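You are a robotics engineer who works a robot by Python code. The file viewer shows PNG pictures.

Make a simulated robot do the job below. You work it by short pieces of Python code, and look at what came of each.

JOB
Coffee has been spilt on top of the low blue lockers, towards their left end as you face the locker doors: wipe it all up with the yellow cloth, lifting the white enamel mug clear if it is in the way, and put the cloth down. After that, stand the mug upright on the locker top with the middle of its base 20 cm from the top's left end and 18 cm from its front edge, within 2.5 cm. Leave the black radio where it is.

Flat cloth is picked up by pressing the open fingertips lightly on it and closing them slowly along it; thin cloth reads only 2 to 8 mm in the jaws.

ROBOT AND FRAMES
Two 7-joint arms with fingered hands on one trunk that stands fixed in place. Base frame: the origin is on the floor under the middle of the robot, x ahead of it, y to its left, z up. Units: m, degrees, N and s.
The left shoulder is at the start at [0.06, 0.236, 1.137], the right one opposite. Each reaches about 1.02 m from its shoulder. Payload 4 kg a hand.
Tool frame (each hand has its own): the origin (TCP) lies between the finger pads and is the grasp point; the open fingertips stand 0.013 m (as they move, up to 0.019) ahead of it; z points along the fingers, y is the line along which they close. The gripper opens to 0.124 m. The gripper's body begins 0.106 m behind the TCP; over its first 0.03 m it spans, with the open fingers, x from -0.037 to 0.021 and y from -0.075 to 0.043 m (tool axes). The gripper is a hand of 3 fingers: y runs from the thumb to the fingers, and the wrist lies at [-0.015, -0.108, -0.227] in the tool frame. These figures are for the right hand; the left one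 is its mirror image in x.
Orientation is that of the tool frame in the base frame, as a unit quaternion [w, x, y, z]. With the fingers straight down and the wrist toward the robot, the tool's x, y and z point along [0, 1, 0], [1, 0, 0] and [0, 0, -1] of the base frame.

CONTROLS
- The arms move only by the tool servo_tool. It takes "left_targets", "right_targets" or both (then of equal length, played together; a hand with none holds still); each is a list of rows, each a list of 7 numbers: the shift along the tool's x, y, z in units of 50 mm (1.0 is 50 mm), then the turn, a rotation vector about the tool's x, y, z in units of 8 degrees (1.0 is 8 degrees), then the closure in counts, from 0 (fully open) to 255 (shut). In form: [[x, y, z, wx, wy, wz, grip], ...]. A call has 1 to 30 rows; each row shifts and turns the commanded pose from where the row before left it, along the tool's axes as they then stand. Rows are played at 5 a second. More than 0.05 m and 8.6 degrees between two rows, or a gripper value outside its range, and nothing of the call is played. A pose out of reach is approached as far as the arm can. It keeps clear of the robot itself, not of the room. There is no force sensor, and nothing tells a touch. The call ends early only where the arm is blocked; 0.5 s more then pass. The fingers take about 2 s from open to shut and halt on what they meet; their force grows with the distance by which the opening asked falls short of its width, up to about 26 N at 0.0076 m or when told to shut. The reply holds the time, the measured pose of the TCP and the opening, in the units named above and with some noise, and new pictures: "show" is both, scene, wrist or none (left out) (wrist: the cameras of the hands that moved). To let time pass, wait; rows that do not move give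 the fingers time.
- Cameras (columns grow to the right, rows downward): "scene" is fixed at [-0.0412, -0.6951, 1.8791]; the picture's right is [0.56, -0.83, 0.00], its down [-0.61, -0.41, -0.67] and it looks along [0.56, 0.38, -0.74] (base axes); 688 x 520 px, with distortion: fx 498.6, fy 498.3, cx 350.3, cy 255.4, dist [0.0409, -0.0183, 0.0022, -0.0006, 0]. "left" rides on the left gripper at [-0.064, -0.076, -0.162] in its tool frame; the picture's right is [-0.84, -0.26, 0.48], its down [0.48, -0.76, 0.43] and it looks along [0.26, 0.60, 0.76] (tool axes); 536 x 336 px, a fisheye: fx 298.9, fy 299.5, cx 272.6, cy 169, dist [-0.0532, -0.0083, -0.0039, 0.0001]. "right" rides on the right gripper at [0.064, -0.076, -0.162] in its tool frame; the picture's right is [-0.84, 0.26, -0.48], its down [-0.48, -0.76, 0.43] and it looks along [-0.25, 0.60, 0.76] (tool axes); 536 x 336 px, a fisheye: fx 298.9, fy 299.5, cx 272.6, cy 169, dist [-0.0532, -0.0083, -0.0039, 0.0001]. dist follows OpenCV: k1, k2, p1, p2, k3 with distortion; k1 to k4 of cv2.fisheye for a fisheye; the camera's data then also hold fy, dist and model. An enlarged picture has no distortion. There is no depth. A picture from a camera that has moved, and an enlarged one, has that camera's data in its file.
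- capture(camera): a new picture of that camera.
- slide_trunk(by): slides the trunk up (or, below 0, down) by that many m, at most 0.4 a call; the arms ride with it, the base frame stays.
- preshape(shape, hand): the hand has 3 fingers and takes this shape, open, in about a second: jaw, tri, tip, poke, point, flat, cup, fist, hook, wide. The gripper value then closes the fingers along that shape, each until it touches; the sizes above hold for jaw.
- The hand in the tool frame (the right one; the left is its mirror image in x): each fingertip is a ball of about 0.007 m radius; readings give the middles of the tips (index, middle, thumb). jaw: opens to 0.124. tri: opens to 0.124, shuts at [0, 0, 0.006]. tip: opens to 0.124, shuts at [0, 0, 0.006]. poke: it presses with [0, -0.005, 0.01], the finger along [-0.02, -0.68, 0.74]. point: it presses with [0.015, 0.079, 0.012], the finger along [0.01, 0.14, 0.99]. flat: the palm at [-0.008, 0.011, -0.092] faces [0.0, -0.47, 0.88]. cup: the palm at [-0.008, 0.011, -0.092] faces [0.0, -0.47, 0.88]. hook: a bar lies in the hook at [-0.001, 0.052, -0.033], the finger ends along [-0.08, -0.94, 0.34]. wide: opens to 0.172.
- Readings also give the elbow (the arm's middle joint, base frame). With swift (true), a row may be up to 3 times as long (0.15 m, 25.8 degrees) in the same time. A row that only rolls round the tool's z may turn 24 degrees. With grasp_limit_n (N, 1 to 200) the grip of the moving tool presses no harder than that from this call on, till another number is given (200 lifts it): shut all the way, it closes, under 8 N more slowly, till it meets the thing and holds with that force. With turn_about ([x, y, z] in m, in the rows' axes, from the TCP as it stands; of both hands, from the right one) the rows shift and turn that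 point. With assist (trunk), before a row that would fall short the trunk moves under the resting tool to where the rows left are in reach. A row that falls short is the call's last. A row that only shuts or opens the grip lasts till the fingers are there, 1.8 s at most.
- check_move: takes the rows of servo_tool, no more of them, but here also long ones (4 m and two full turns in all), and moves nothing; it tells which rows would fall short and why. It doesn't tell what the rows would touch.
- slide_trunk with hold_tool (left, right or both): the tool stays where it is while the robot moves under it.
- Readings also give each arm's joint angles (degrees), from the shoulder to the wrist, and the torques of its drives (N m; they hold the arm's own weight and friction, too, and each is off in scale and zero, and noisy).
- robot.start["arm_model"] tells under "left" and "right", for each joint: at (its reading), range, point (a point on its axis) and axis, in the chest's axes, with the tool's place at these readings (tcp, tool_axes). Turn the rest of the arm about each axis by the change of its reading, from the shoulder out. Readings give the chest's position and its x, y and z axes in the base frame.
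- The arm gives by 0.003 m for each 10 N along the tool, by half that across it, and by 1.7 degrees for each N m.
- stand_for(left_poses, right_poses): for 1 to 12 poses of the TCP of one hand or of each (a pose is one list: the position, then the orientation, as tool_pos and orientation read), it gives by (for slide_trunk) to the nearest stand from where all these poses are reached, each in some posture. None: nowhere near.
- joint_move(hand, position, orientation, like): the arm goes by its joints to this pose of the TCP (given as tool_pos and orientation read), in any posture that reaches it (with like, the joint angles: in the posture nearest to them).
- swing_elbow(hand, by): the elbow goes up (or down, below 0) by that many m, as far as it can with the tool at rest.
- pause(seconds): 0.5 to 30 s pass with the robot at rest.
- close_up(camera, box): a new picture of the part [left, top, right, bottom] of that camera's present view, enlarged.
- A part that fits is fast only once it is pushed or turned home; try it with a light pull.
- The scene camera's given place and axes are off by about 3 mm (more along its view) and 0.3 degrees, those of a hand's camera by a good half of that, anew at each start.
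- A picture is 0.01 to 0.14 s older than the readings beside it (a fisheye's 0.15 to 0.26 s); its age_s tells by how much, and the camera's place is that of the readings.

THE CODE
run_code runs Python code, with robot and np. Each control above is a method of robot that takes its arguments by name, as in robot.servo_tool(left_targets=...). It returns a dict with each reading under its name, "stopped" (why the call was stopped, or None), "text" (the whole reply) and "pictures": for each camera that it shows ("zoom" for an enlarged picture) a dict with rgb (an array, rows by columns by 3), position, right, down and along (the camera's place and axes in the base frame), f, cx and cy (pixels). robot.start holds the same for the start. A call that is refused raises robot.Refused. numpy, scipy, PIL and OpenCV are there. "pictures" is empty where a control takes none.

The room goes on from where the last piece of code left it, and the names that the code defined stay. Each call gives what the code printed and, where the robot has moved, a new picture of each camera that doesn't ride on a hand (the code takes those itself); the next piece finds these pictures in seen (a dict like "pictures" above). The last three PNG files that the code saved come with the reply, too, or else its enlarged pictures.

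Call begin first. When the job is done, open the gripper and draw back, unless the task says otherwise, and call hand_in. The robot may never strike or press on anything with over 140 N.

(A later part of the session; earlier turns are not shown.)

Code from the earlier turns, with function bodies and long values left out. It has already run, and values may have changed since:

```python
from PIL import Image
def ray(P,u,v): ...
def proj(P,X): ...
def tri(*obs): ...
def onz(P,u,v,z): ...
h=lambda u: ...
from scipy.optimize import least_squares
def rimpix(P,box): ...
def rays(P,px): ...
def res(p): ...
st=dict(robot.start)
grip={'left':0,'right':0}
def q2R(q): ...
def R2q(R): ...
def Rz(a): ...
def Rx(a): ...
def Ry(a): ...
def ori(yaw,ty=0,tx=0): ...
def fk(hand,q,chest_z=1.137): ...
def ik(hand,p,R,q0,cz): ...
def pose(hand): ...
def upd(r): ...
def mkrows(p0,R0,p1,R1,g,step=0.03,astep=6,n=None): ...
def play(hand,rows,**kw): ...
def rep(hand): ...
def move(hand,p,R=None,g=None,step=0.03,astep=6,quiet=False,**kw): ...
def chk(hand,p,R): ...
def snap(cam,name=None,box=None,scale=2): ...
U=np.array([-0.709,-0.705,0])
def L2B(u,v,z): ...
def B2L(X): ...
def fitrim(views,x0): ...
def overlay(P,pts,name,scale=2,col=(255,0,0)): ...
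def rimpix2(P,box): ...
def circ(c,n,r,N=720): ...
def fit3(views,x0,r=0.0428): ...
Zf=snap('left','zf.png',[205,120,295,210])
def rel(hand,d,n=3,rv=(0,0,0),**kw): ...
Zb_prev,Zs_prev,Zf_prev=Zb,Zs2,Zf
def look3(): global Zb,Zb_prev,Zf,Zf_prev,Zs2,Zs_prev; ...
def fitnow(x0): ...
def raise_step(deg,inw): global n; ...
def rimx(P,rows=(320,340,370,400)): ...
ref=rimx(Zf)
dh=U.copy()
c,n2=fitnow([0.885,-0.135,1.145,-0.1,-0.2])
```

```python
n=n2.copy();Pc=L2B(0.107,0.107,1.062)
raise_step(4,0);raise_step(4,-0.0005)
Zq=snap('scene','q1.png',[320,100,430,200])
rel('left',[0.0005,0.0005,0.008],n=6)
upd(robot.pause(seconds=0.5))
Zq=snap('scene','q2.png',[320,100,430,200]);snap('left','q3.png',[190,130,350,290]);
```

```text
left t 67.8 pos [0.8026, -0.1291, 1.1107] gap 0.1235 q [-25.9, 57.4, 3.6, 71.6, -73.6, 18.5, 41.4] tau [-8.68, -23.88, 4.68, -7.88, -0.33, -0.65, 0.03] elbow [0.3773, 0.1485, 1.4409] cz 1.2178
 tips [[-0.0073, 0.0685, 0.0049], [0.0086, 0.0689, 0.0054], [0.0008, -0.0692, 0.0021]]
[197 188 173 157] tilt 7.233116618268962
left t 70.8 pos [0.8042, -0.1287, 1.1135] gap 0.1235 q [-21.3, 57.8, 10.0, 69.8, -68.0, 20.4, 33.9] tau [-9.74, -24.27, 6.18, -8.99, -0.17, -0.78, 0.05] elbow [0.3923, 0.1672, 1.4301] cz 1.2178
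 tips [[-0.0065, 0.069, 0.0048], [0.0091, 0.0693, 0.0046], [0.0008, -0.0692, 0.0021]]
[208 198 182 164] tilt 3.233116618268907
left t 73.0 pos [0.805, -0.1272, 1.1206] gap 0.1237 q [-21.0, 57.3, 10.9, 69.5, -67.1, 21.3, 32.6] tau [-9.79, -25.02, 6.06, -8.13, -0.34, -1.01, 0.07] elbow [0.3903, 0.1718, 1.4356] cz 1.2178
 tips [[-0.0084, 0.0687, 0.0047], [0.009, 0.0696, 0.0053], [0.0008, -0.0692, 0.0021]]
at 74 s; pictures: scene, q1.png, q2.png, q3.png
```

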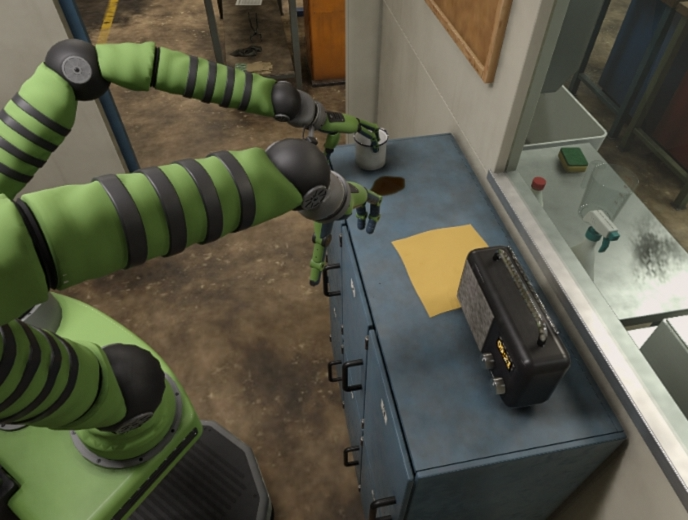

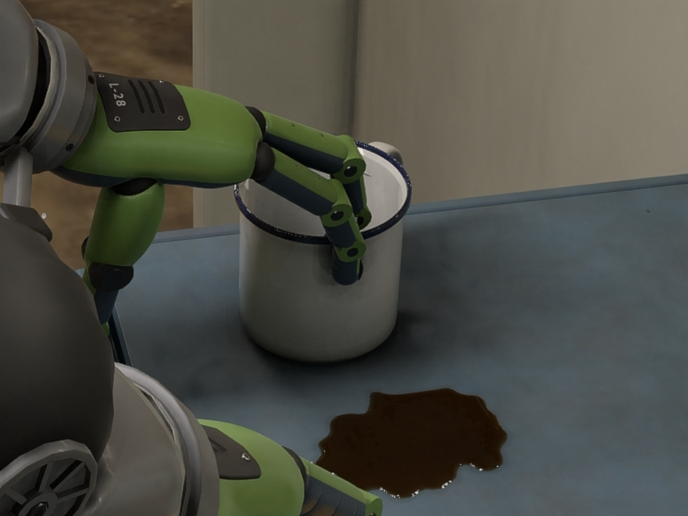

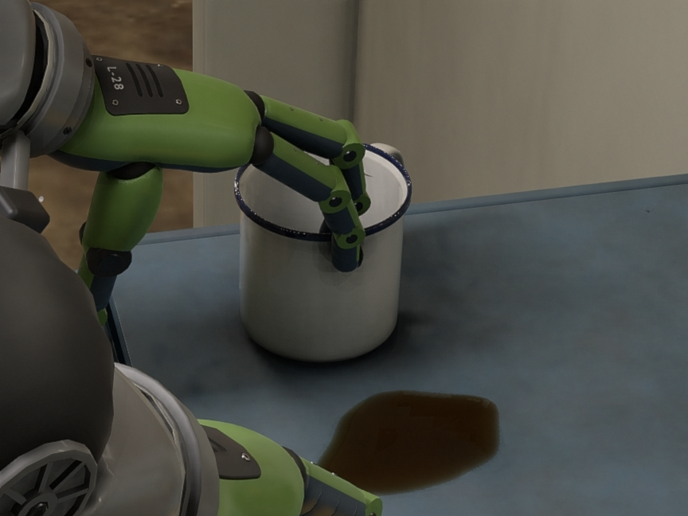

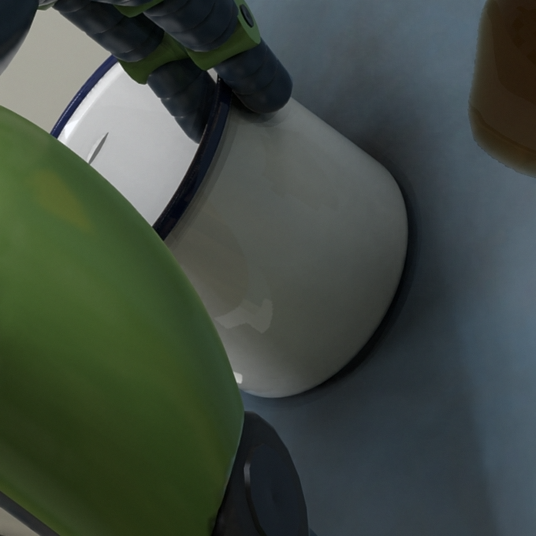

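```python
rel('left',[0.001,0.001,0.022],n=14)
upd(robot.pause(seconds=0.5))
snap('scene','q1.png',[320,100,430,200]);
rel('left',[0,0,0.06],n=6)
upd(robot.pause(seconds=0.5))
Zm=snap('scene','q2.png',[320,100,430,200]);Lm=snap('left','q3.png');
```

```text
left t 76.7 pos [0.8067, -0.125, 1.1439] gap 0.1226 q [-20.2, 56.4, 13.4, 68.2, -64.9, 23.8, 28.7] tau [-8.35, -24.57, 6.66, -8.44, -0.16, -0.69, -0.02] elbow [0.3859, 0.1778, 1.4392] cz 1.2178
 tips [[-0.0084, 0.0687, 0.0042], [0.009, 0.0696, 0.0053], [0.0008, -0.0692, 0.0021]]
left t 79.1 pos [0.8064, -0.1248, 1.2039] gap 0.1231 q [-19.4, 54.3, 18.7, 63.8, -59.6, 30.7, 20.6] tau [-9.15, -23.94, 6.47, -8.29, -0.13, -0.75, 0.01] elbow [0.3828, 0.1861, 1.4487] cz 1.2178
 tips [[-0.0081, 0.0686, 0.0043], [0.0091, 0.0685, 0.0043], [0.0008, -0.0692, 0.0021]]
at 80 s; pictures: scene, q1.png, q2.png, q3.png
```

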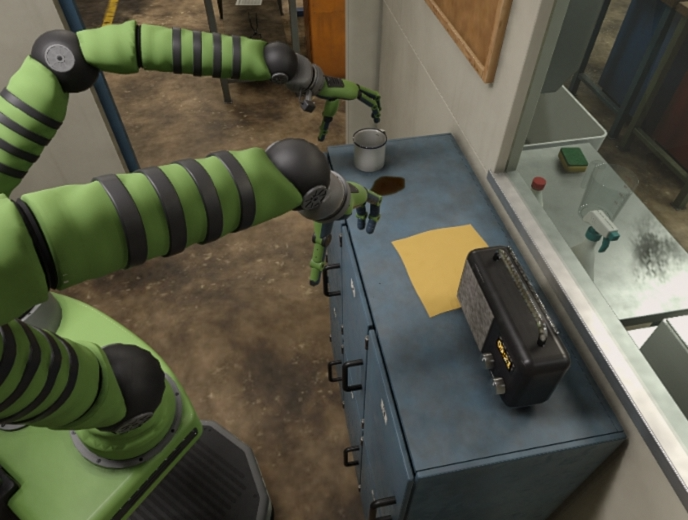

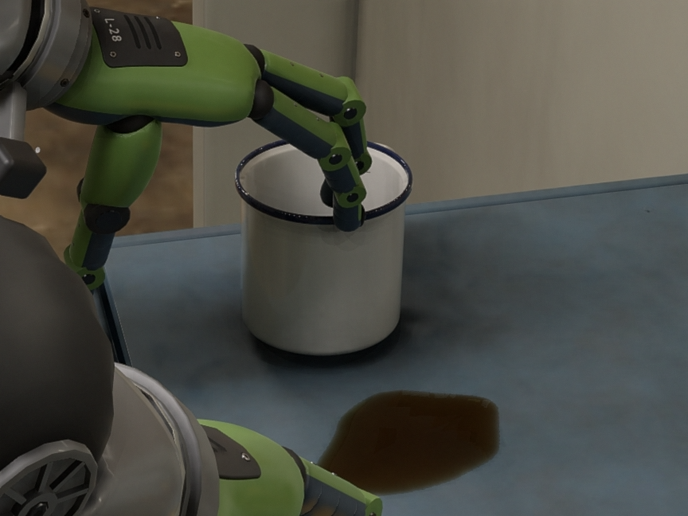

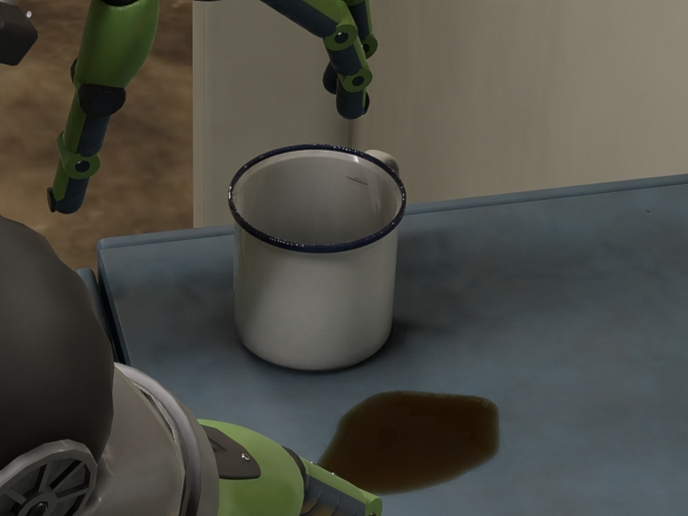

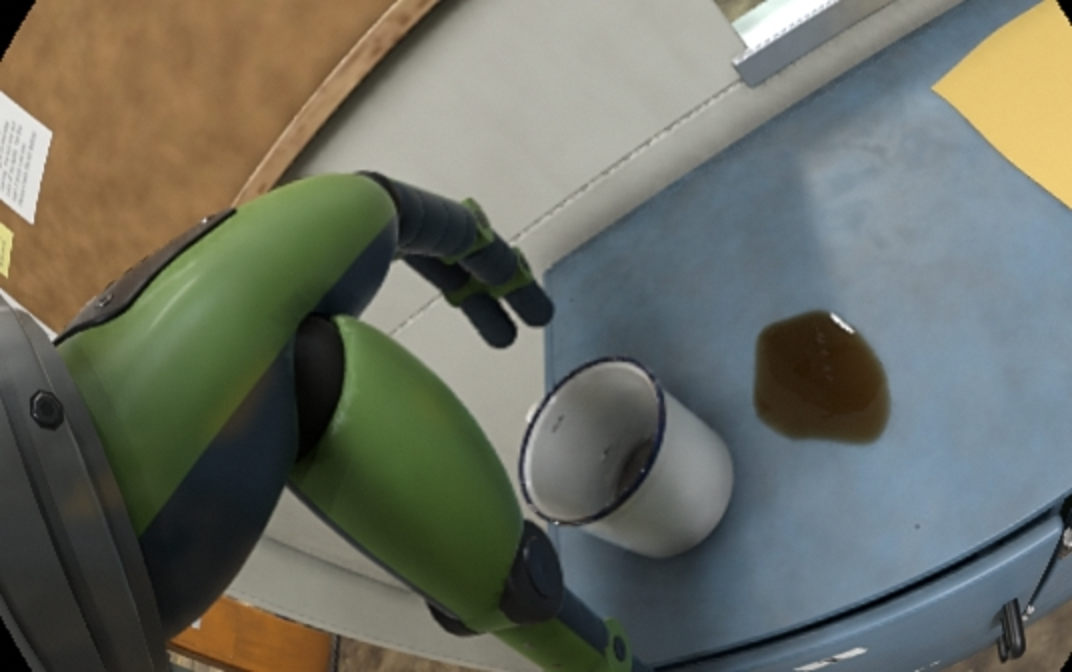

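```python
Zh=snap('scene','h.png',[280,50,420,180])
Zl=snap('left','h2.png',[240,160,390,300])
p,R=pose('left')
Zmc=dict(Zm);Zmc['position']=Zm['position']+np.array([0.003,-0.007,0])
X,e=tri((Zmc,103,98),(Lm,h(540),h(570)));print('thumb mcp',R.T@(X-p),e)
X,e=tri((Zmc,82,165),(Lm,h(615),h(645)));print('thumb ip',R.T@(X-p),e)
X,e=tri((Zmc,352,104),(Lm,h(536),h(312)));print('index tip',R.T@(X-p),e)
pl=rimpix2(Zl,[0,0,536,536]);ps=rimpix2(Zm,[220,135,415,260]);print(len(pl),len(ps))
print(fitrim([(Zl,rays(Zl,pl[::5])),(Zmc,rays(Zm,ps[::3]))],[0.88,-0.14,1.143,0.043]))
```

```text
thumb mcp [-0.0158 -0.0455 -0.0695] [0.0033, 0.0033]
thumb ip [-0.0126 -0.0605 -0.0345] [0.0014, 0.0014]
index tip [-0.0042  0.0699  0.0058] [0.0029, 0.0029]
1892 7
(array([ 0.8484, -0.1395,  1.1654,  0.0373]), np.float64(0.0022372186101272205))
at 80 s; pictures: h.png, h2.png
```

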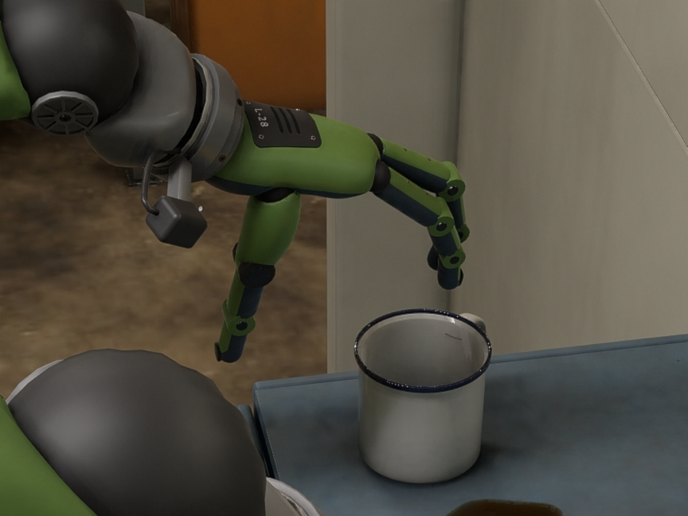

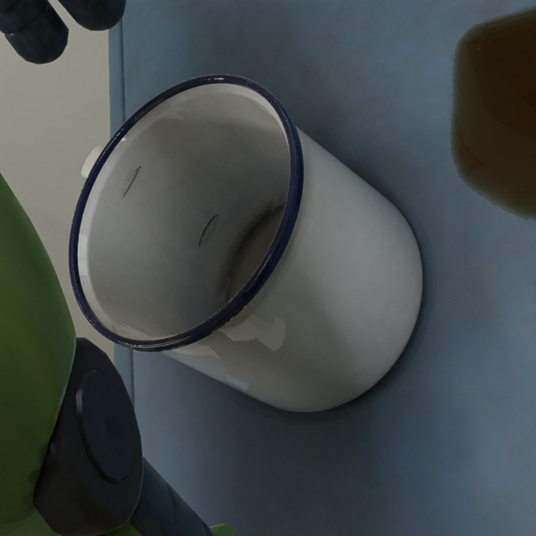

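```python
ps=np.array([(231,197),(237,176),(258,158),(290,148),(325,146),(360,152),(388,168),(403,190),(402,210),(385,231),(355,245),(320,250),(285,246),(255,232),(236,213)])
fr=fitrim([(Zl,rays(Zl,pl[::5])),(Zmc,rays(Zm,np.repeat(ps,10,0)))],[0.88,-0.14,1.143,0.043]);print(fr)
X=Zl['position']+rays(Zl,pl)*((1.1425-Zl['position'][2])/rays(Zl,pl)[:,2])[:,None]
s=least_squares(lambda p:np.hypot(X[:,0]-p[0],X[:,1]-p[1])-p[2],[0.87,-0.14,0.04],loss='soft_l1',f_scale=0.002);print('left only',s.x)
H,e=tri((Zmc,380,155),(Zl,92,160));print('handle',H,e,np.degrees(np.arctan2(H[1]-fr[0][1],H[0]-fr[0][0])))
mugc=np.array([fr[0][0],fr[0][1],1.117]);print(B2L(mugc))
tgt=L2B(0.2,0.18,1.117);print(tgt)
qL=np.array(st['left_joint angles'])
for ty in (40,45,50,55):
  for y in (-70,-80,-90):
    print(ty,y,'pick',*ik('left',mugc,ori(y,ty),qL,1.218),'place',*ik('left',tgt,ori(y,ty),qL,1.218))
```

```text
(array([ 0.8722, -0.1444,  1.1477,  0.0422]), np.float64(0.00204046585695813))
left only [ 0.8725 -0.1393  0.0421]
handle [ 0.9409 -0.139   1.1299] [0.0029, 0.0029] 4.486096669489949
[0.0967 0.0947 1.117 ]
[ 0.8591 -0.2776  1.117 ]
40 -70 pick [-17.  71.  25.  49. -66.  28. -24.] 0.0 place [-33.  91.  27.  12. -57.  36. -38.] 0.073
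40 -80 pick [-11.  72.  36.  50. -62.  29. -44.] 0.0 place [-30.  91.  36.  12. -51.  37. -57.] 0.048
40 -90 pick [ -6.  76.  48.  47. -56.  34. -65.] 0.0 place [-28.  91.  44.  12. -45.  39. -74.] 0.051
45 -70 pick [-20.  69.  17.  54. -73.  22. -13.] 0.0 place [-34.  92.  24.  12. -59.  35. -36.] 0.03
45 -80 pick [-12.  69.  30.  56. -69.  22. -34.] 0.0 place [-29.  88.  32.  19. -57.  33. -50.] 0.001
45 -90 pick [ -5.  73.  45.  54. -62.  26. -59.] 0.0 place [-25.  88.  43.  22. -52.  34. -68.] 0.0
50 -70 pick [-25.  67.   7.  59. -84.  17.   3.] 0.0 place [-34.  89.  18.  21. -66.  32. -25.] 0.0
50 -80 pick [-16.  66.  19.  60. -78.  14. -20.] 0.0 place [-28.  83.  25.  33. -67.  25. -34.] 0.0
50 -90 pick [ -5.  71.  40.  60. -69.  19. -50.] 0.0 place [-22.  83.  39.  35. -62.  25. -56.] 0.0
55 -70 pick [ -24.   67.    9.   62. -108.   19.   22.] 0.0 place [-35.  85.  10.  30. -75.  27. -10.] 0.0
55 -80 pick [ -17.   66.   17.   64. -109.   12.   11.] 0.0 place [-30.  80.  15.  40. -76.  18. -19.] 0.0
55 -90 pick [ -25.   64.   -5.   64. -100.   -9.   11.] 0.0 place [-22.  80.  31.  43. -71.  17. -43.] 0.0
at 80 s; pictures: none, as the robot has not moved
```

```python
Rg=ori(-83,48)
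mugc=np.array([0.874,-0.141,1.117])
pre=mugc-0.09*Rg[:,2]+np.array([0,0,0.04]);print(pre)
chk('left',pre,Rg)
move('left',pre,Rg,astep=4)
upd(robot.pause(seconds=0.5))
La=snap('left')
C=circ(np.array([0.874,-0.141,1.1425]),np.array([0,0,1.]),0.0428,60)
overlay(La,np.r_[C,C-[0,0,0.079]],'o.png')
```

```text
[ 0.8076 -0.1492  1.2172]
every row is in reach
left fingertips at the last pose, as now bent (base frame): [[0.815, -0.218, 1.208], [0.825, -0.216, 1.221], [0.801, -0.08, 1.215]]
left t 83.8 pos [0.8074, -0.1493, 1.2161] gap 0.1231 q [-14.5, 53.6, 27.9, 72.6, -72.0, 20.4, -24.7] tau [-7.95, -23.32, 8.39, -6.82, -0.15, -0.91, 0.01] elbow [0.3849, 0.2119, 1.451] cz 1.2173
  err [-0.0002 -0.0001 -0.0011] [-0.1 -0.1 -0.4]
at 84 s; pictures: scene, o.png
```

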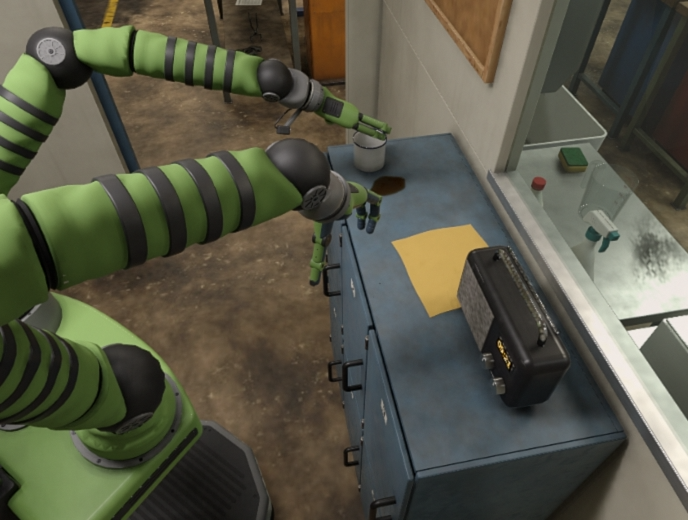

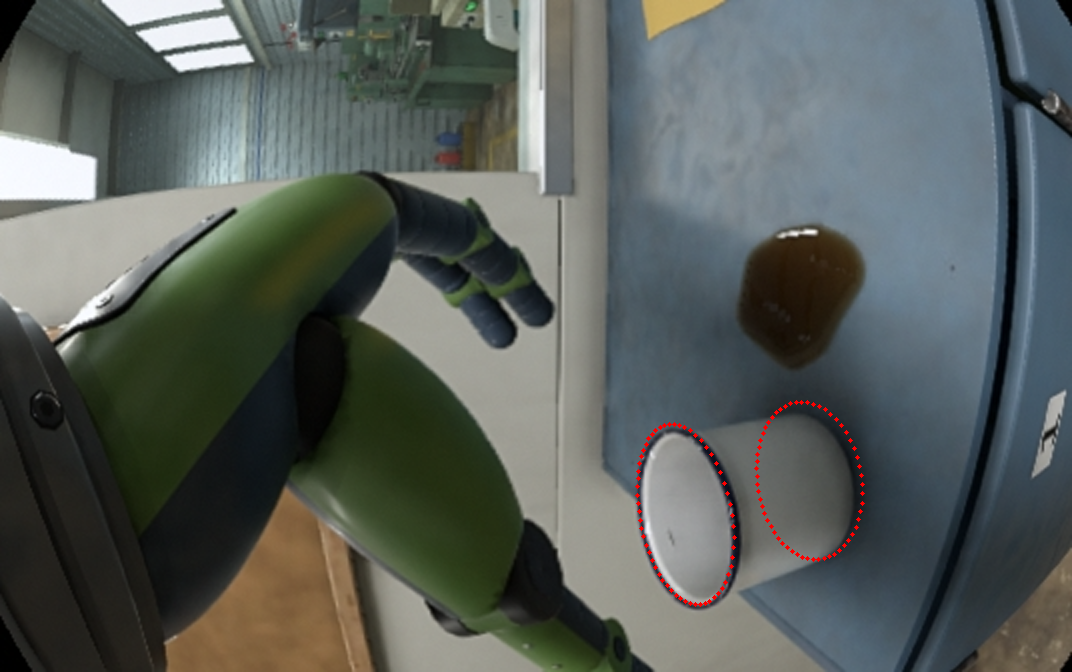

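```python
mugc=np.array([0.874,-0.140,1.117])
C=circ(np.array([0.874,-0.140,1.1425]),np.array([0,0,1.]),0.0428,60)
def ov(name):
    upd(robot.pause(seconds=0.5));P=snap('left');p,R=pose('left')
    overlay(P,np.r_[C,[p]],name);return P
move('left',mugc-0.08*Rg[:,2]+[0,0,0.005],Rg,step=0.008);La=ov('a1.png')
move('left',mugc-0.055*Rg[:,2],Rg,step=0.005);Lb=ov('a2.png')
snap('scene','a3.png',[320,95,430,195]);
```

```text
left t 85.9 pos [0.8156, -0.1469, 1.176] gap 0.1231 q [-16.1, 55.5, 22.3, 73.3, -76.0, 15.7, -18.5] tau [-9.33, -22.99, 7.03, -8.0, -0.17, -0.86, 0.08] elbow [0.3909, 0.1967, 1.4374] cz 1.2173
  err [0.0006 0.0003 0.0005] [-0.1 -0.2  0.2]
left t 88.0 pos [0.8329, -0.1453, 1.1535] gap 0.1231 q [-14.1, 59.1, 24.0, 70.0, -74.6, 15.4, -23.2] tau [-8.67, -24.3, 8.02, -7.46, -0.03, -0.95, -0.01] elbow [0.409, 0.1984, 1.4145] cz 1.2173
  err [-0.0005 -0.0003 -0.0003] [-0.1  0.  -0.4]
at 89 s; pictures: scene, a1.png, a2.png, a3.png
```

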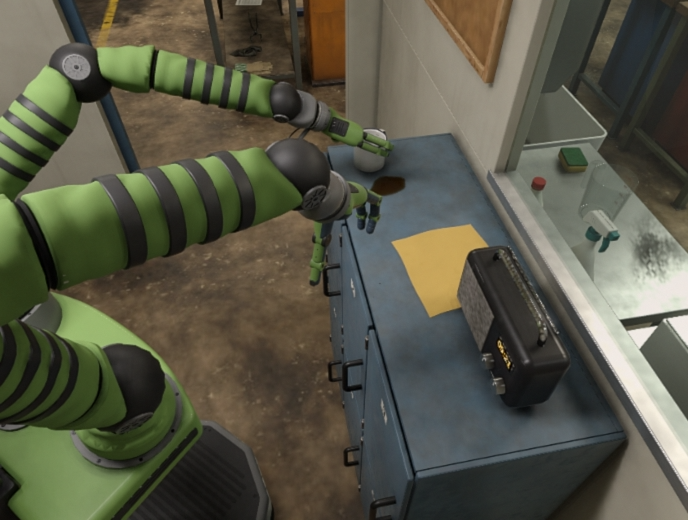

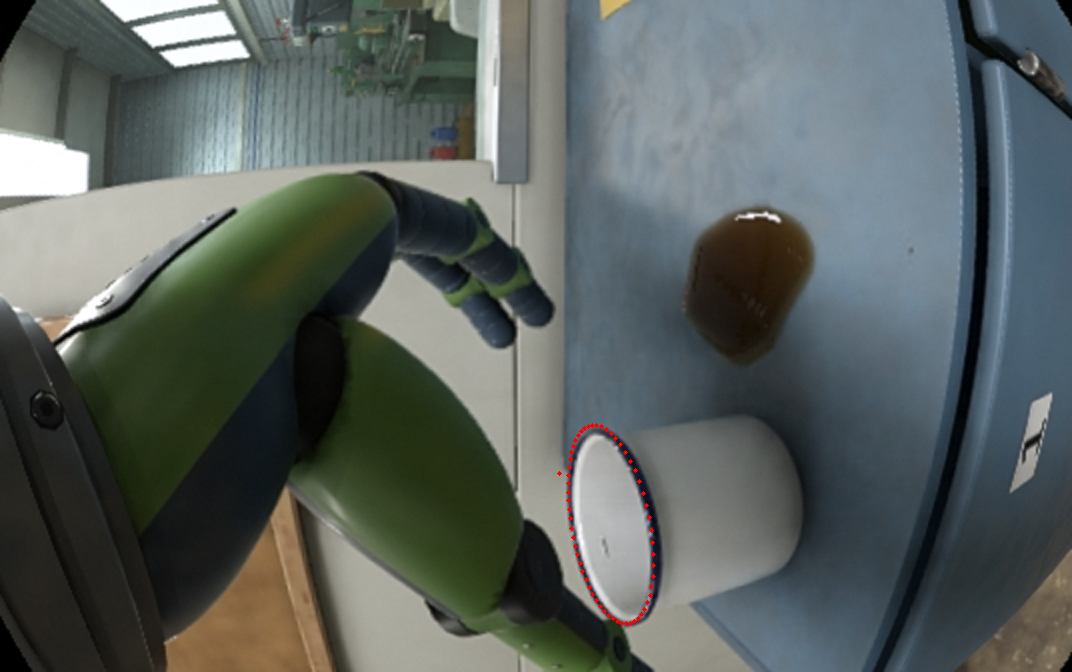

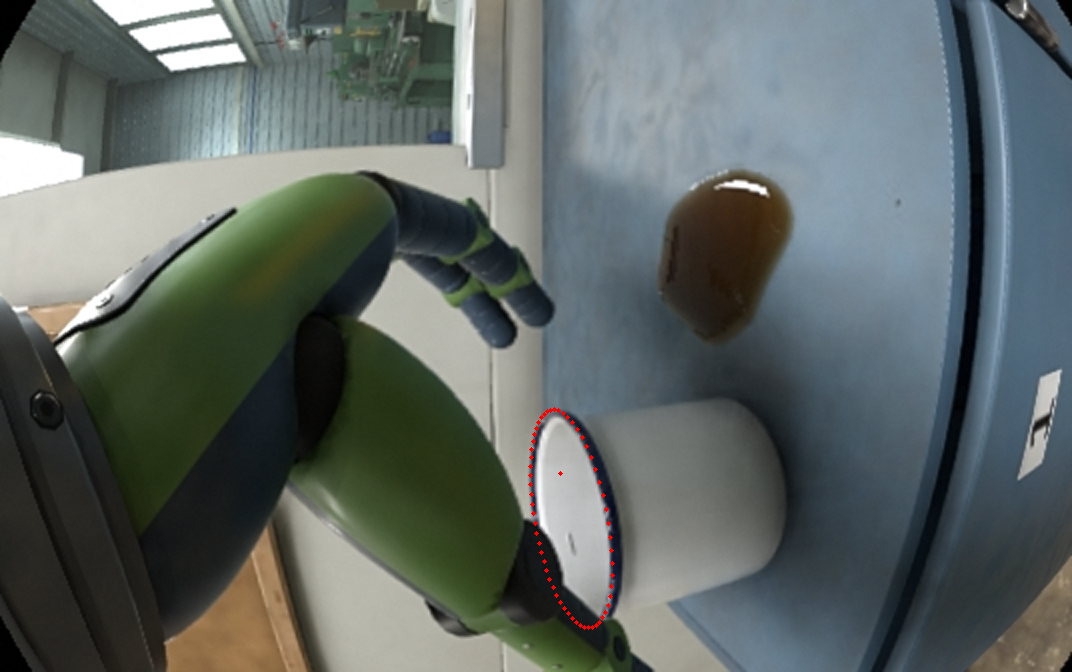

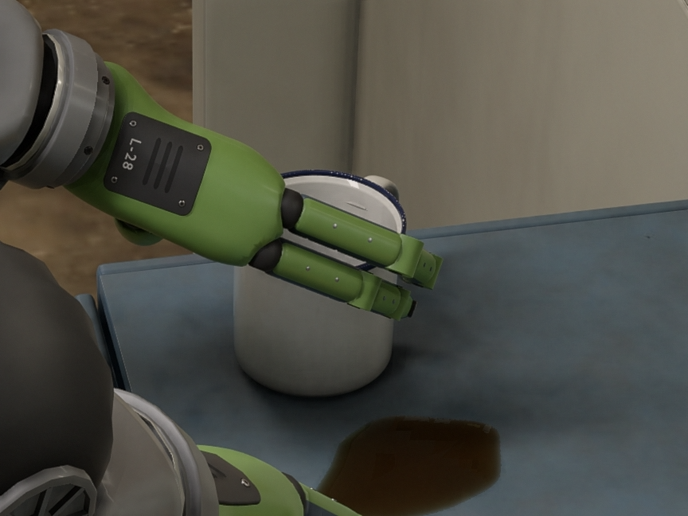

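```python
def mugedge():
    P=snap('scene',None,[320,95,430,195]);g=P['rgb'].astype(float).mean(2)
    col=g[360:430,305:325].mean(1);row=g[330:345,215:265].mean(0)
    return np.array([360+np.argmin(np.diff(col)),215+np.argmax(np.abs(np.diff(row)))])
e0=mugedge();print(e0)
for d in (0.044,0.034,0.024,0.014,0.005):
    move('left',mugc-d*Rg[:,2],Rg,step=0.003,quiet=True)
    upd(robot.pause(seconds=0.5))
    e=mugedge();print(d,st['left_tool_pos'],e)
    if abs(e-e0).max()>3: print('moved');break
Lb=ov('a2.png');snap('scene','a3.png',[320,95,430,195]);rep('left')
```

```text
[395 233]
0.044 [0.8415, -0.1438, 1.1452] [395 233]
0.034 [0.8494, -0.144, 1.1402] [394 233]
0.024 [0.8569, -0.1403, 1.1337] [395 233]
0.014 [0.8638, -0.1426, 1.1247] [394 233]
0.005 [0.8688, -0.1403, 1.1205] [394 233]
left t 98.9 pos [0.8688, -0.1403, 1.1204] gap 0.1231 q [-11.3, 66.3, 28.3, 61.2, -71.3, 17.2, -32.9] tau [-9.7, -25.46, 8.18, -6.83, -0.09, -1.06, 0.03] elbow [0.4284, 0.1963, 1.37] cz 1.2173
at 99 s; pictures: scene, a2.png, a3.png
```

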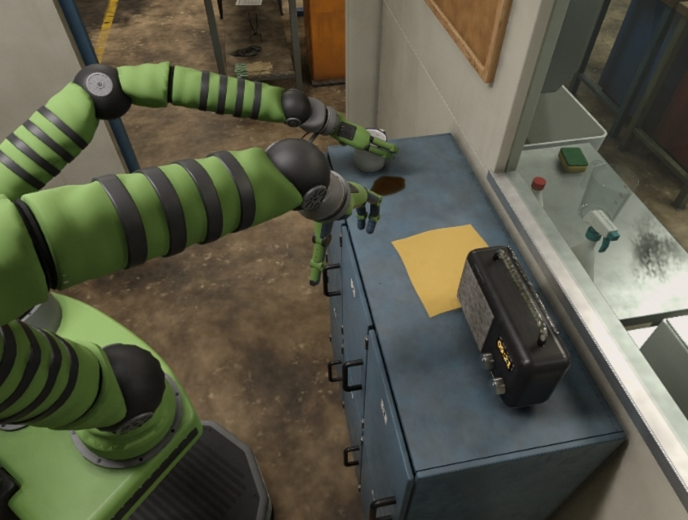

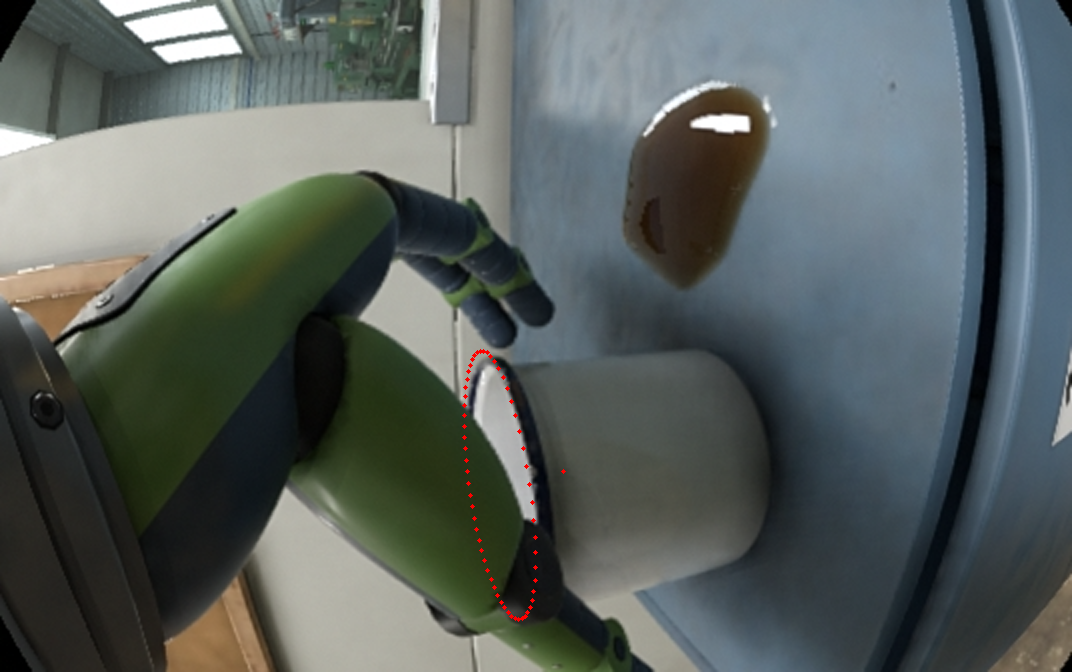

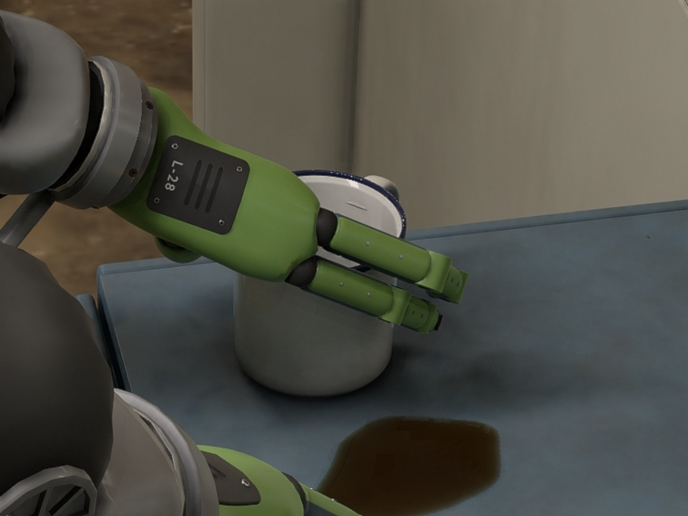

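```python
Zn=snap('left','zn.png',[220,150,400,320])
def darkrim(P,box,thr=55):
    im=P['rgb'].astype(int);m=(im.mean(2)<thr)&(im[...,2]>im[...,1]+4)
    mm=np.zeros_like(m);mm[box[1]:box[3],box[0]:box[2]]=1
    v,u=np.nonzero(m&mm);return np.stack([u,v],1)
pa1=darkrim(La,[280,208,335,305]);print(len(pa1))
print(fitrim([(Zl,rays(Zl,pl[::5])),(La,rays(La,pa1))],[0.875,-0.14,1.142,0.043]))
# silhouettes: tangent planes
def sil(P,pts):
    return [(P['position'],ray(P,u,v)[1]) for u,v in pts]
obs=sil(Lb,[(h(560),h(361)),(h(680),h(350)),(h(610),h(596)),(h(700),h(574))])+sil(La,[(h(650),h(427)),(h(730),h(416)),(h(680),h(604)),(h(750),h(581))])+sil(Zl,[(330,151),(385,196),(200,370),(250,396)])
def f(p): return [abs(np.cross(d[:2]/np.linalg.norm(d[:2]),p[:2]-o[:2]))-p[2] for o,d in obs]
s=least_squares(f,[0.875,-0.14,0.04]);print(s.x,s.fun)
p,R=pose('left');print([(p+R@np.array(t)) for t in st['left_fingertips']])
```

```text
384
(array([ 0.873 , -0.1389,  1.1418,  0.0424]), np.float64(0.0006681075308913487))
[ 0.8817 -0.1401  0.0413] [-0.      0.0001 -0.0002  0.0006 -0.     -0.001  -0.0005 -0.0006  0.0006
  0.0002  0.0001  0.0006]
[array([ 0.8751, -0.2087,  1.1115]), array([ 0.8865, -0.2071,  1.1243]), array([ 0.8623, -0.0714,  1.1196])]
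at 99 s; pictures: zn.png
```

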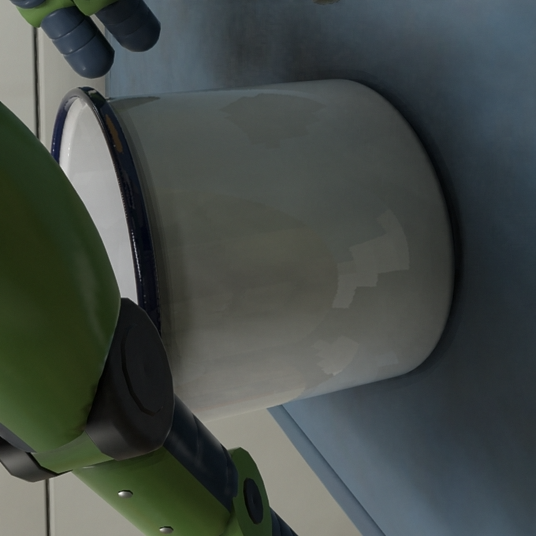

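```python
rel('left',0.002*Rg[:,2]+[0,0,-0.001],n=2)
rows=[[0,0,0,0,0,0,g] for g in (30,55,70,80,90,100,110,125,150,255,255,255)]
r=play('left',rows,grasp_limit_n=20);grip['left']=255
rep('left');print(st['left_fingertips'],mugedge())
Lb=ov('a2.png');snap('scene','a3.png',[320,95,430,195]);
```

```text
left t 99.5 pos [0.8708, -0.1406, 1.1195] gap 0.1231 q [-11.2, 66.8, 28.6, 60.6, -71.0, 17.4, -33.5] tau [-9.36, -25.09, 8.21, -6.89, -0.04, -0.88, 0.01] elbow [0.4308, 0.1931, 1.3685] cz 1.2173
 tips [[-0.0081, 0.0686, 0.0043], [0.0091, 0.0685, 0.0043], [0.0008, -0.0692, 0.0021]]
left t 103.9 pos [0.8708, -0.1404, 1.12] gap 0.089 q [-11.1, 66.7, 28.6, 60.6, -71.1, 17.3, -33.5] tau [-9.91, -24.37, 7.73, -6.09, -0.05, -0.88, 0.05] elbow [0.4308, 0.1931, 1.3685] cz 1.2173
[[-0.0088, 0.0487, 0.0048], [0.0097, 0.0502, 0.0051], [-0.0002, -0.0478, 0.0076]] [394 238]
at 104 s; pictures: scene, a2.png, a3.png
```

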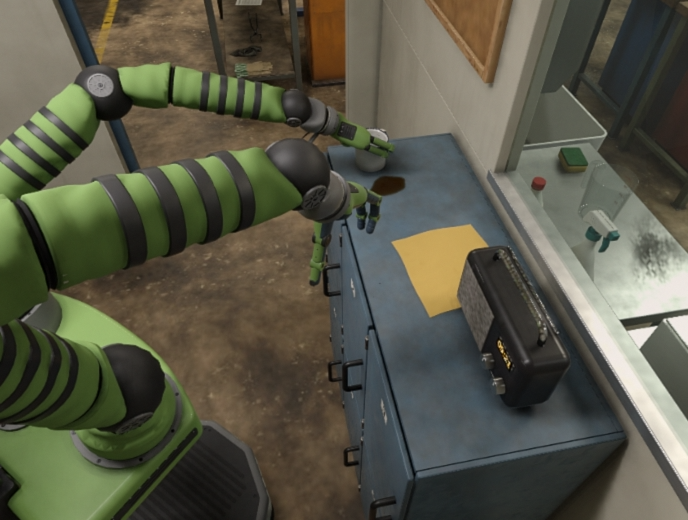

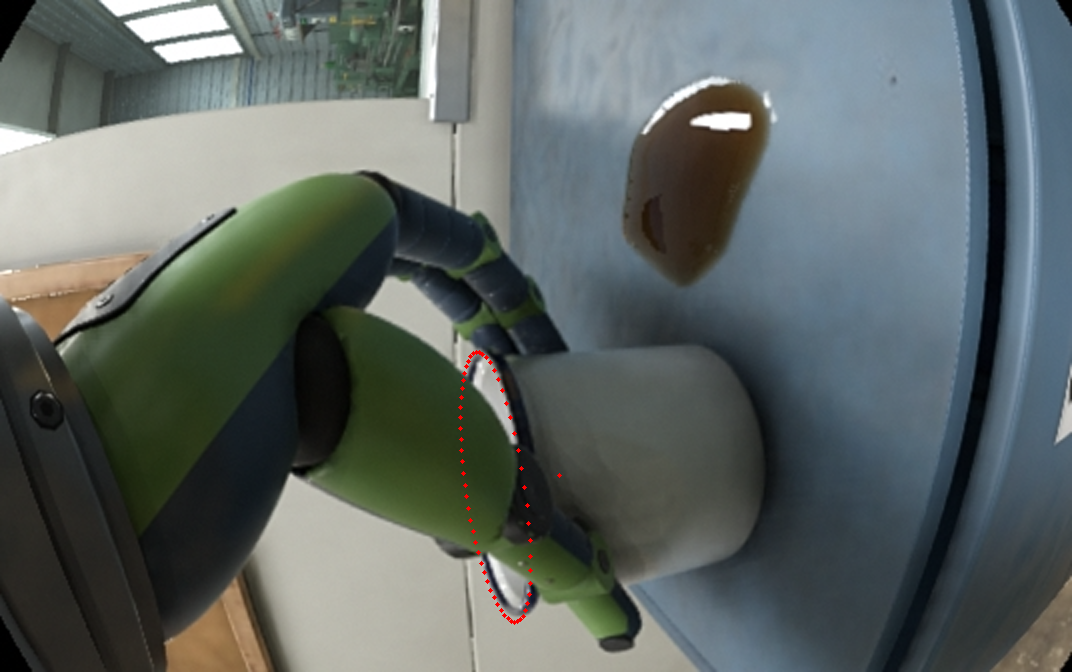

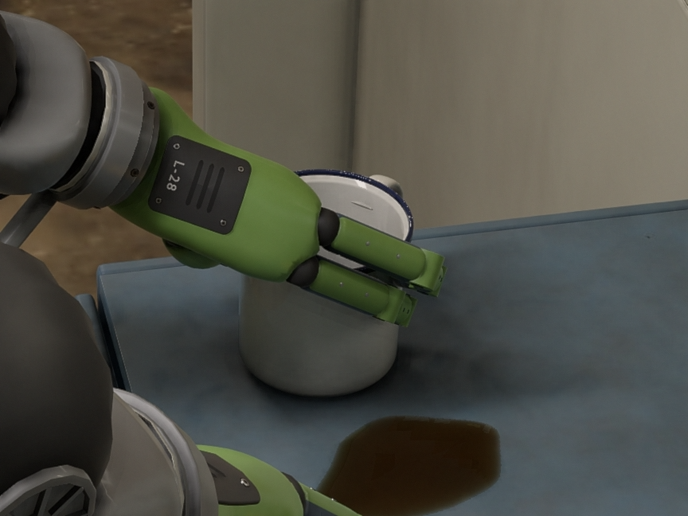

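```python
p_grasp,R_grasp=pose('left')
Zg0=snap('left',None,[220,150,400,330])
rel('left',[0,0,0.02],n=6)
upd(robot.pause(seconds=0.5));Zg1=snap('left',None,[220,150,400,330])
upd(robot.pause(seconds=4));Zg2=snap('left',None,[220,150,400,330]);rep('left')
Image.fromarray(np.hstack([Zg0['rgb'],Zg1['rgb'],Zg2['rgb']])).save('g.png')
snap('scene','a3.png',[320,95,430,195]);
```

```text
left t 106.0 pos [0.8709, -0.1394, 1.139] gap 0.0894 q [-11.0, 66.0, 30.6, 59.9, -69.4, 19.5, -36.1] tau [-9.83, -26.42, 8.75, -7.41, -0.11, -1.14, -0.06] elbow [0.4256, 0.1944, 1.3656] cz 1.2173
 tips [[-0.008, 0.05, 0.005], [0.0097, 0.0502, 0.0051], [-0.0012, -0.0489, 0.0057]]
left t 110.5 pos [0.8709, -0.1395, 1.1389] gap 0.0899 q [-11.0, 66.1, 30.6, 59.9, -69.4, 19.6, -36.0] tau [-9.87, -26.18, 8.86, -7.09, -0.2, -1.17, -0.05] elbow [0.4256, 0.1944, 1.3656] cz 1.2173
at 110 s; pictures: scene, g.png, a3.png
```

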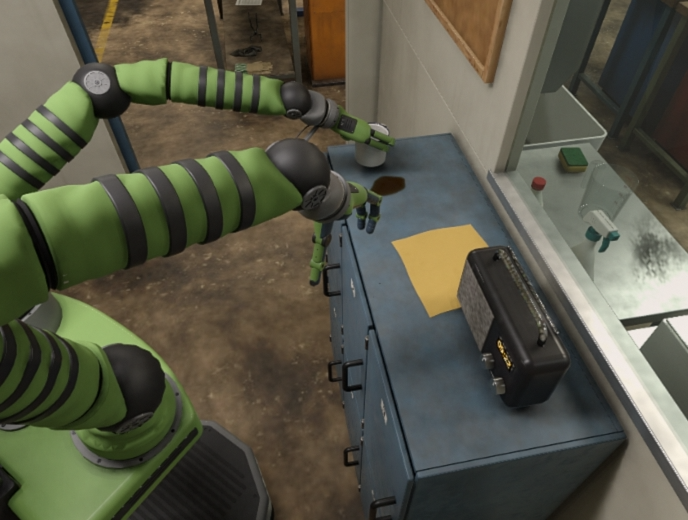

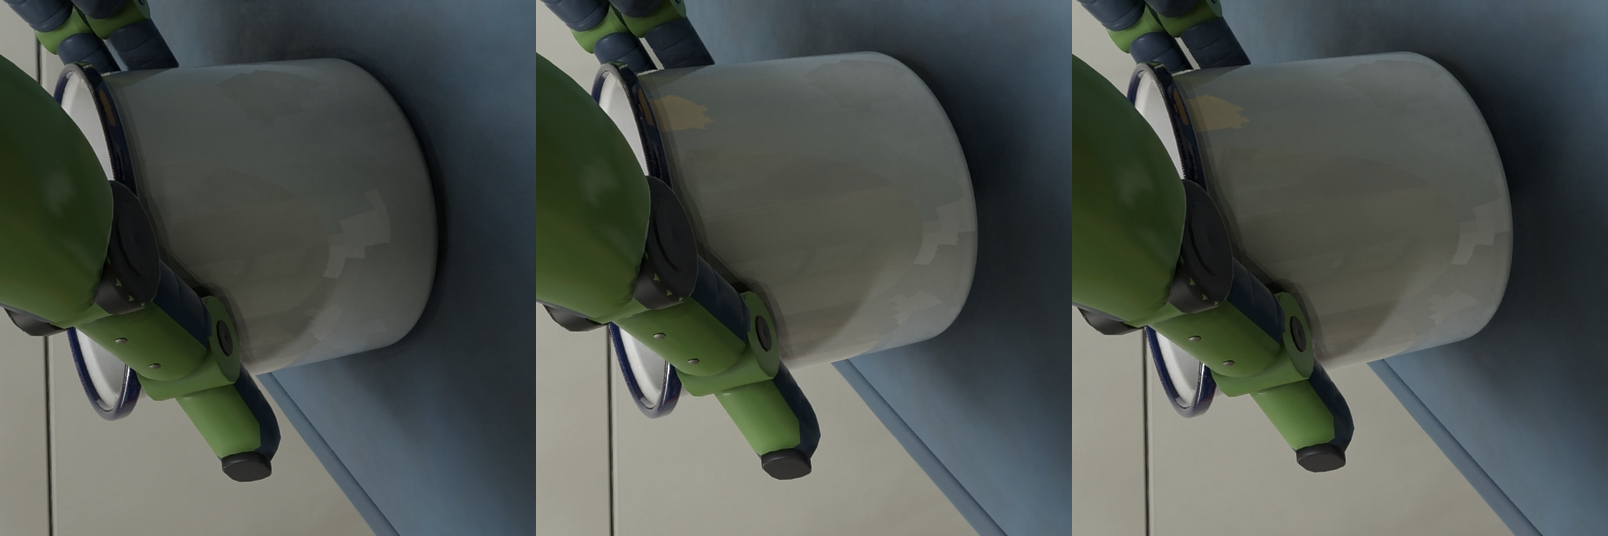

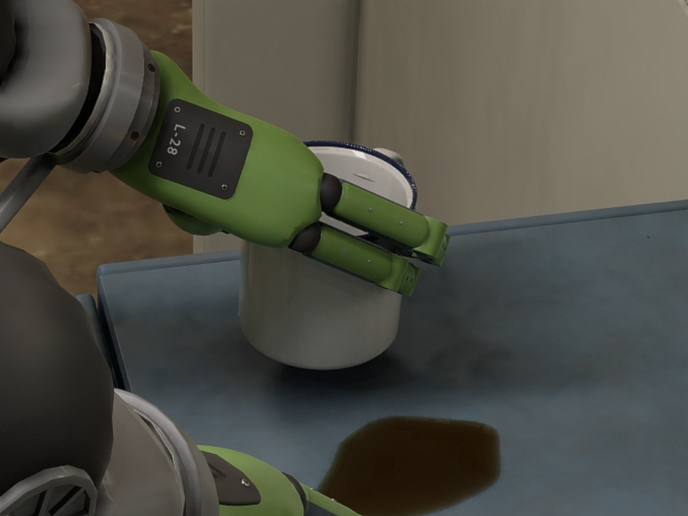

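```python
move('left',[0.86,-0.13,1.22],Rg,step=0.015)
chk('left',[0.77,0.08,1.25],ori(-75,48))
move('left',[0.77,0.08,1.25],ori(-75,48),step=0.015)
upd(robot.pause(seconds=0.5))
Lp=snap('left','l.png')
Rp=snap('right','r.png')
```

```text
left t 112.1 pos [0.8604, -0.1314, 1.2193] gap 0.0899 q [-10.0, 61.3, 37.5, 59.4, -66.2, 27.5, -41.3] tau [-10.1, -25.86, 9.61, -7.22, -0.11, -1.18, -0.03] elbow [0.4156, 0.209, 1.397] cz 1.2172
  err [ 0.0004 -0.0014 -0.0007] [-0.1  0.3  0.1]
every row is in reach
left fingertips at the last pose, as now bent (base frame): [[0.781, 0.032, 1.241], [0.792, 0.034, 1.254], [0.762, 0.127, 1.246]]
left t 115.8 pos [0.7696, 0.0797, 1.2503] gap 0.0898 q [5.3, 30.6, 29.2, 96.9, -69.0, 12.8, -25.0] tau [-7.31, -19.21, 8.59, -8.14, -0.15, -1.04, -0.03] elbow [0.2909, 0.3529, 1.5202] cz 1.2154
  err [-0.0004 -0.0003  0.0003] [ 0.  -0.4 -0.3]
at 116 s; pictures: scene, l.png, r.png
```

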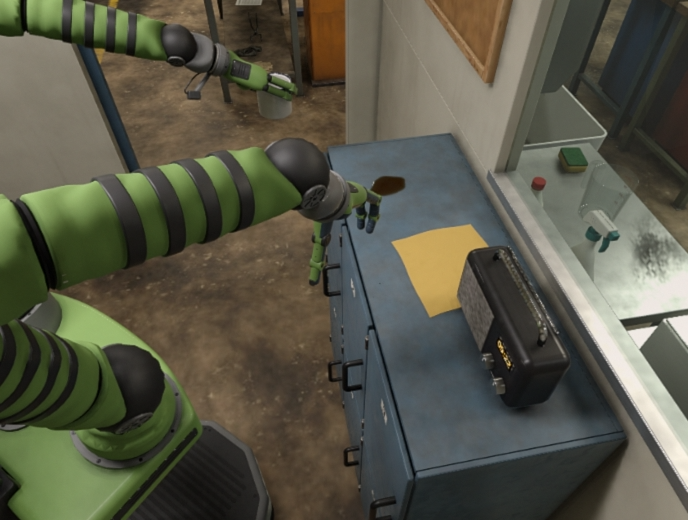

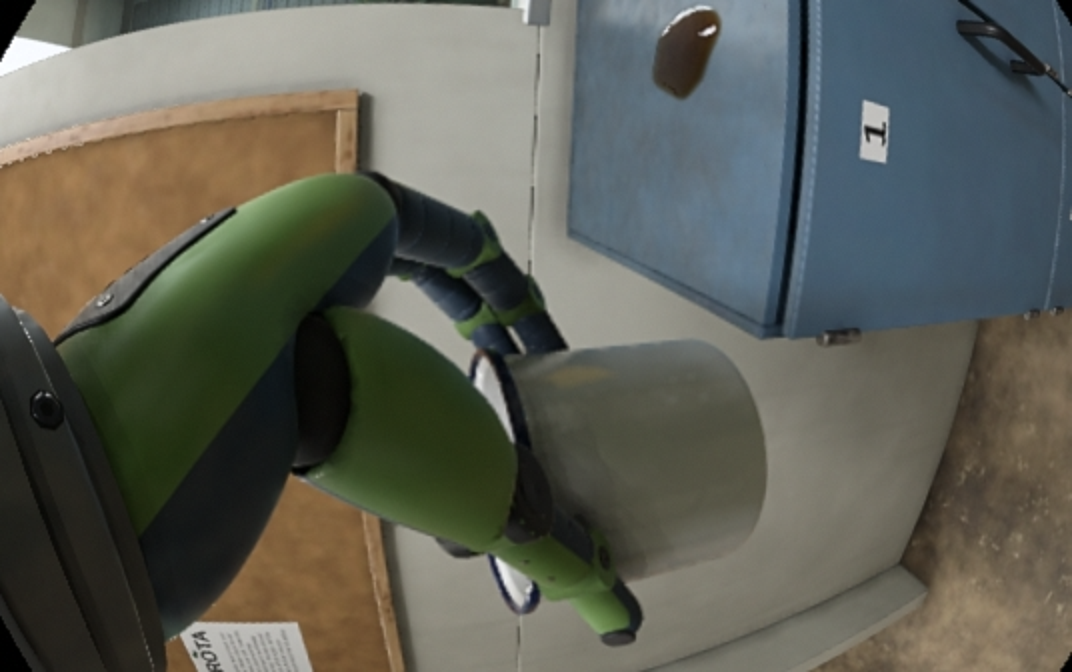

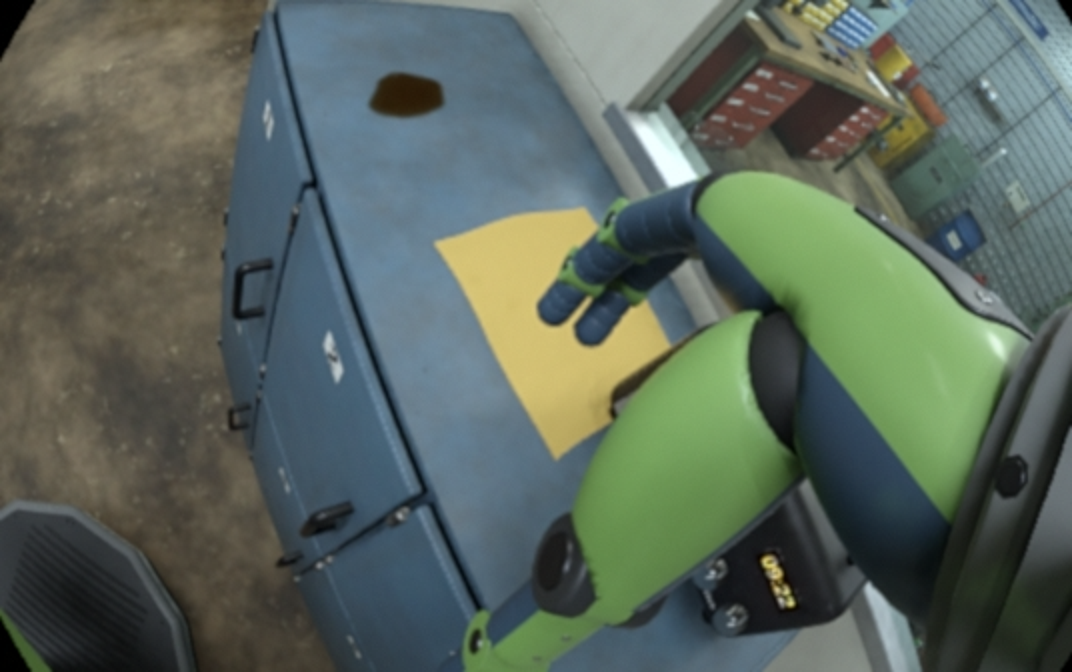

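```python
for nm,u,v in [('NL',435,242),('FL',585,208),('NR',557,459)]:
    print(nm,B2L(onz(Rp,h(u),h(v),1.064)))
Rc=ori(-45)
pc=L2B(0.46,0.17,1.27);print(pc)
chk('right',pc,Rc)
move('right',pc,Rc,step=0.025)
upd(robot.pause(seconds=0.5))
Rq=snap('right','r.png')
```

```text
NL [0.3852 0.0869 1.064 ]
FL [0.3634 0.2814 1.064 ]
NR [0.6014 0.1129 1.064 ]
[ 0.6677 -0.4538  1.27  ]
every row is in reach
right fingertips at the last pose, as now bent (base frame): [[0.721, -0.497, 1.267], [0.709, -0.509, 1.267], [0.617, -0.405, 1.269]]
right t 120.2 pos [0.6665, -0.4536, 1.2716] gap 0.1239 q [34.5, 19.5, 38.7, 88.0, -67.4, 60.8, 67.2] tau [-6.03, -20.73, 5.8, -7.44, -0.45, -0.31, -0.06] elbow [0.2079, -0.4302, 1.5356] cz 1.2173
  err [-0.0012  0.0002  0.0016] [-0.3 -0.1 -0.3]
at 121 s; pictures: scene, r.png
```

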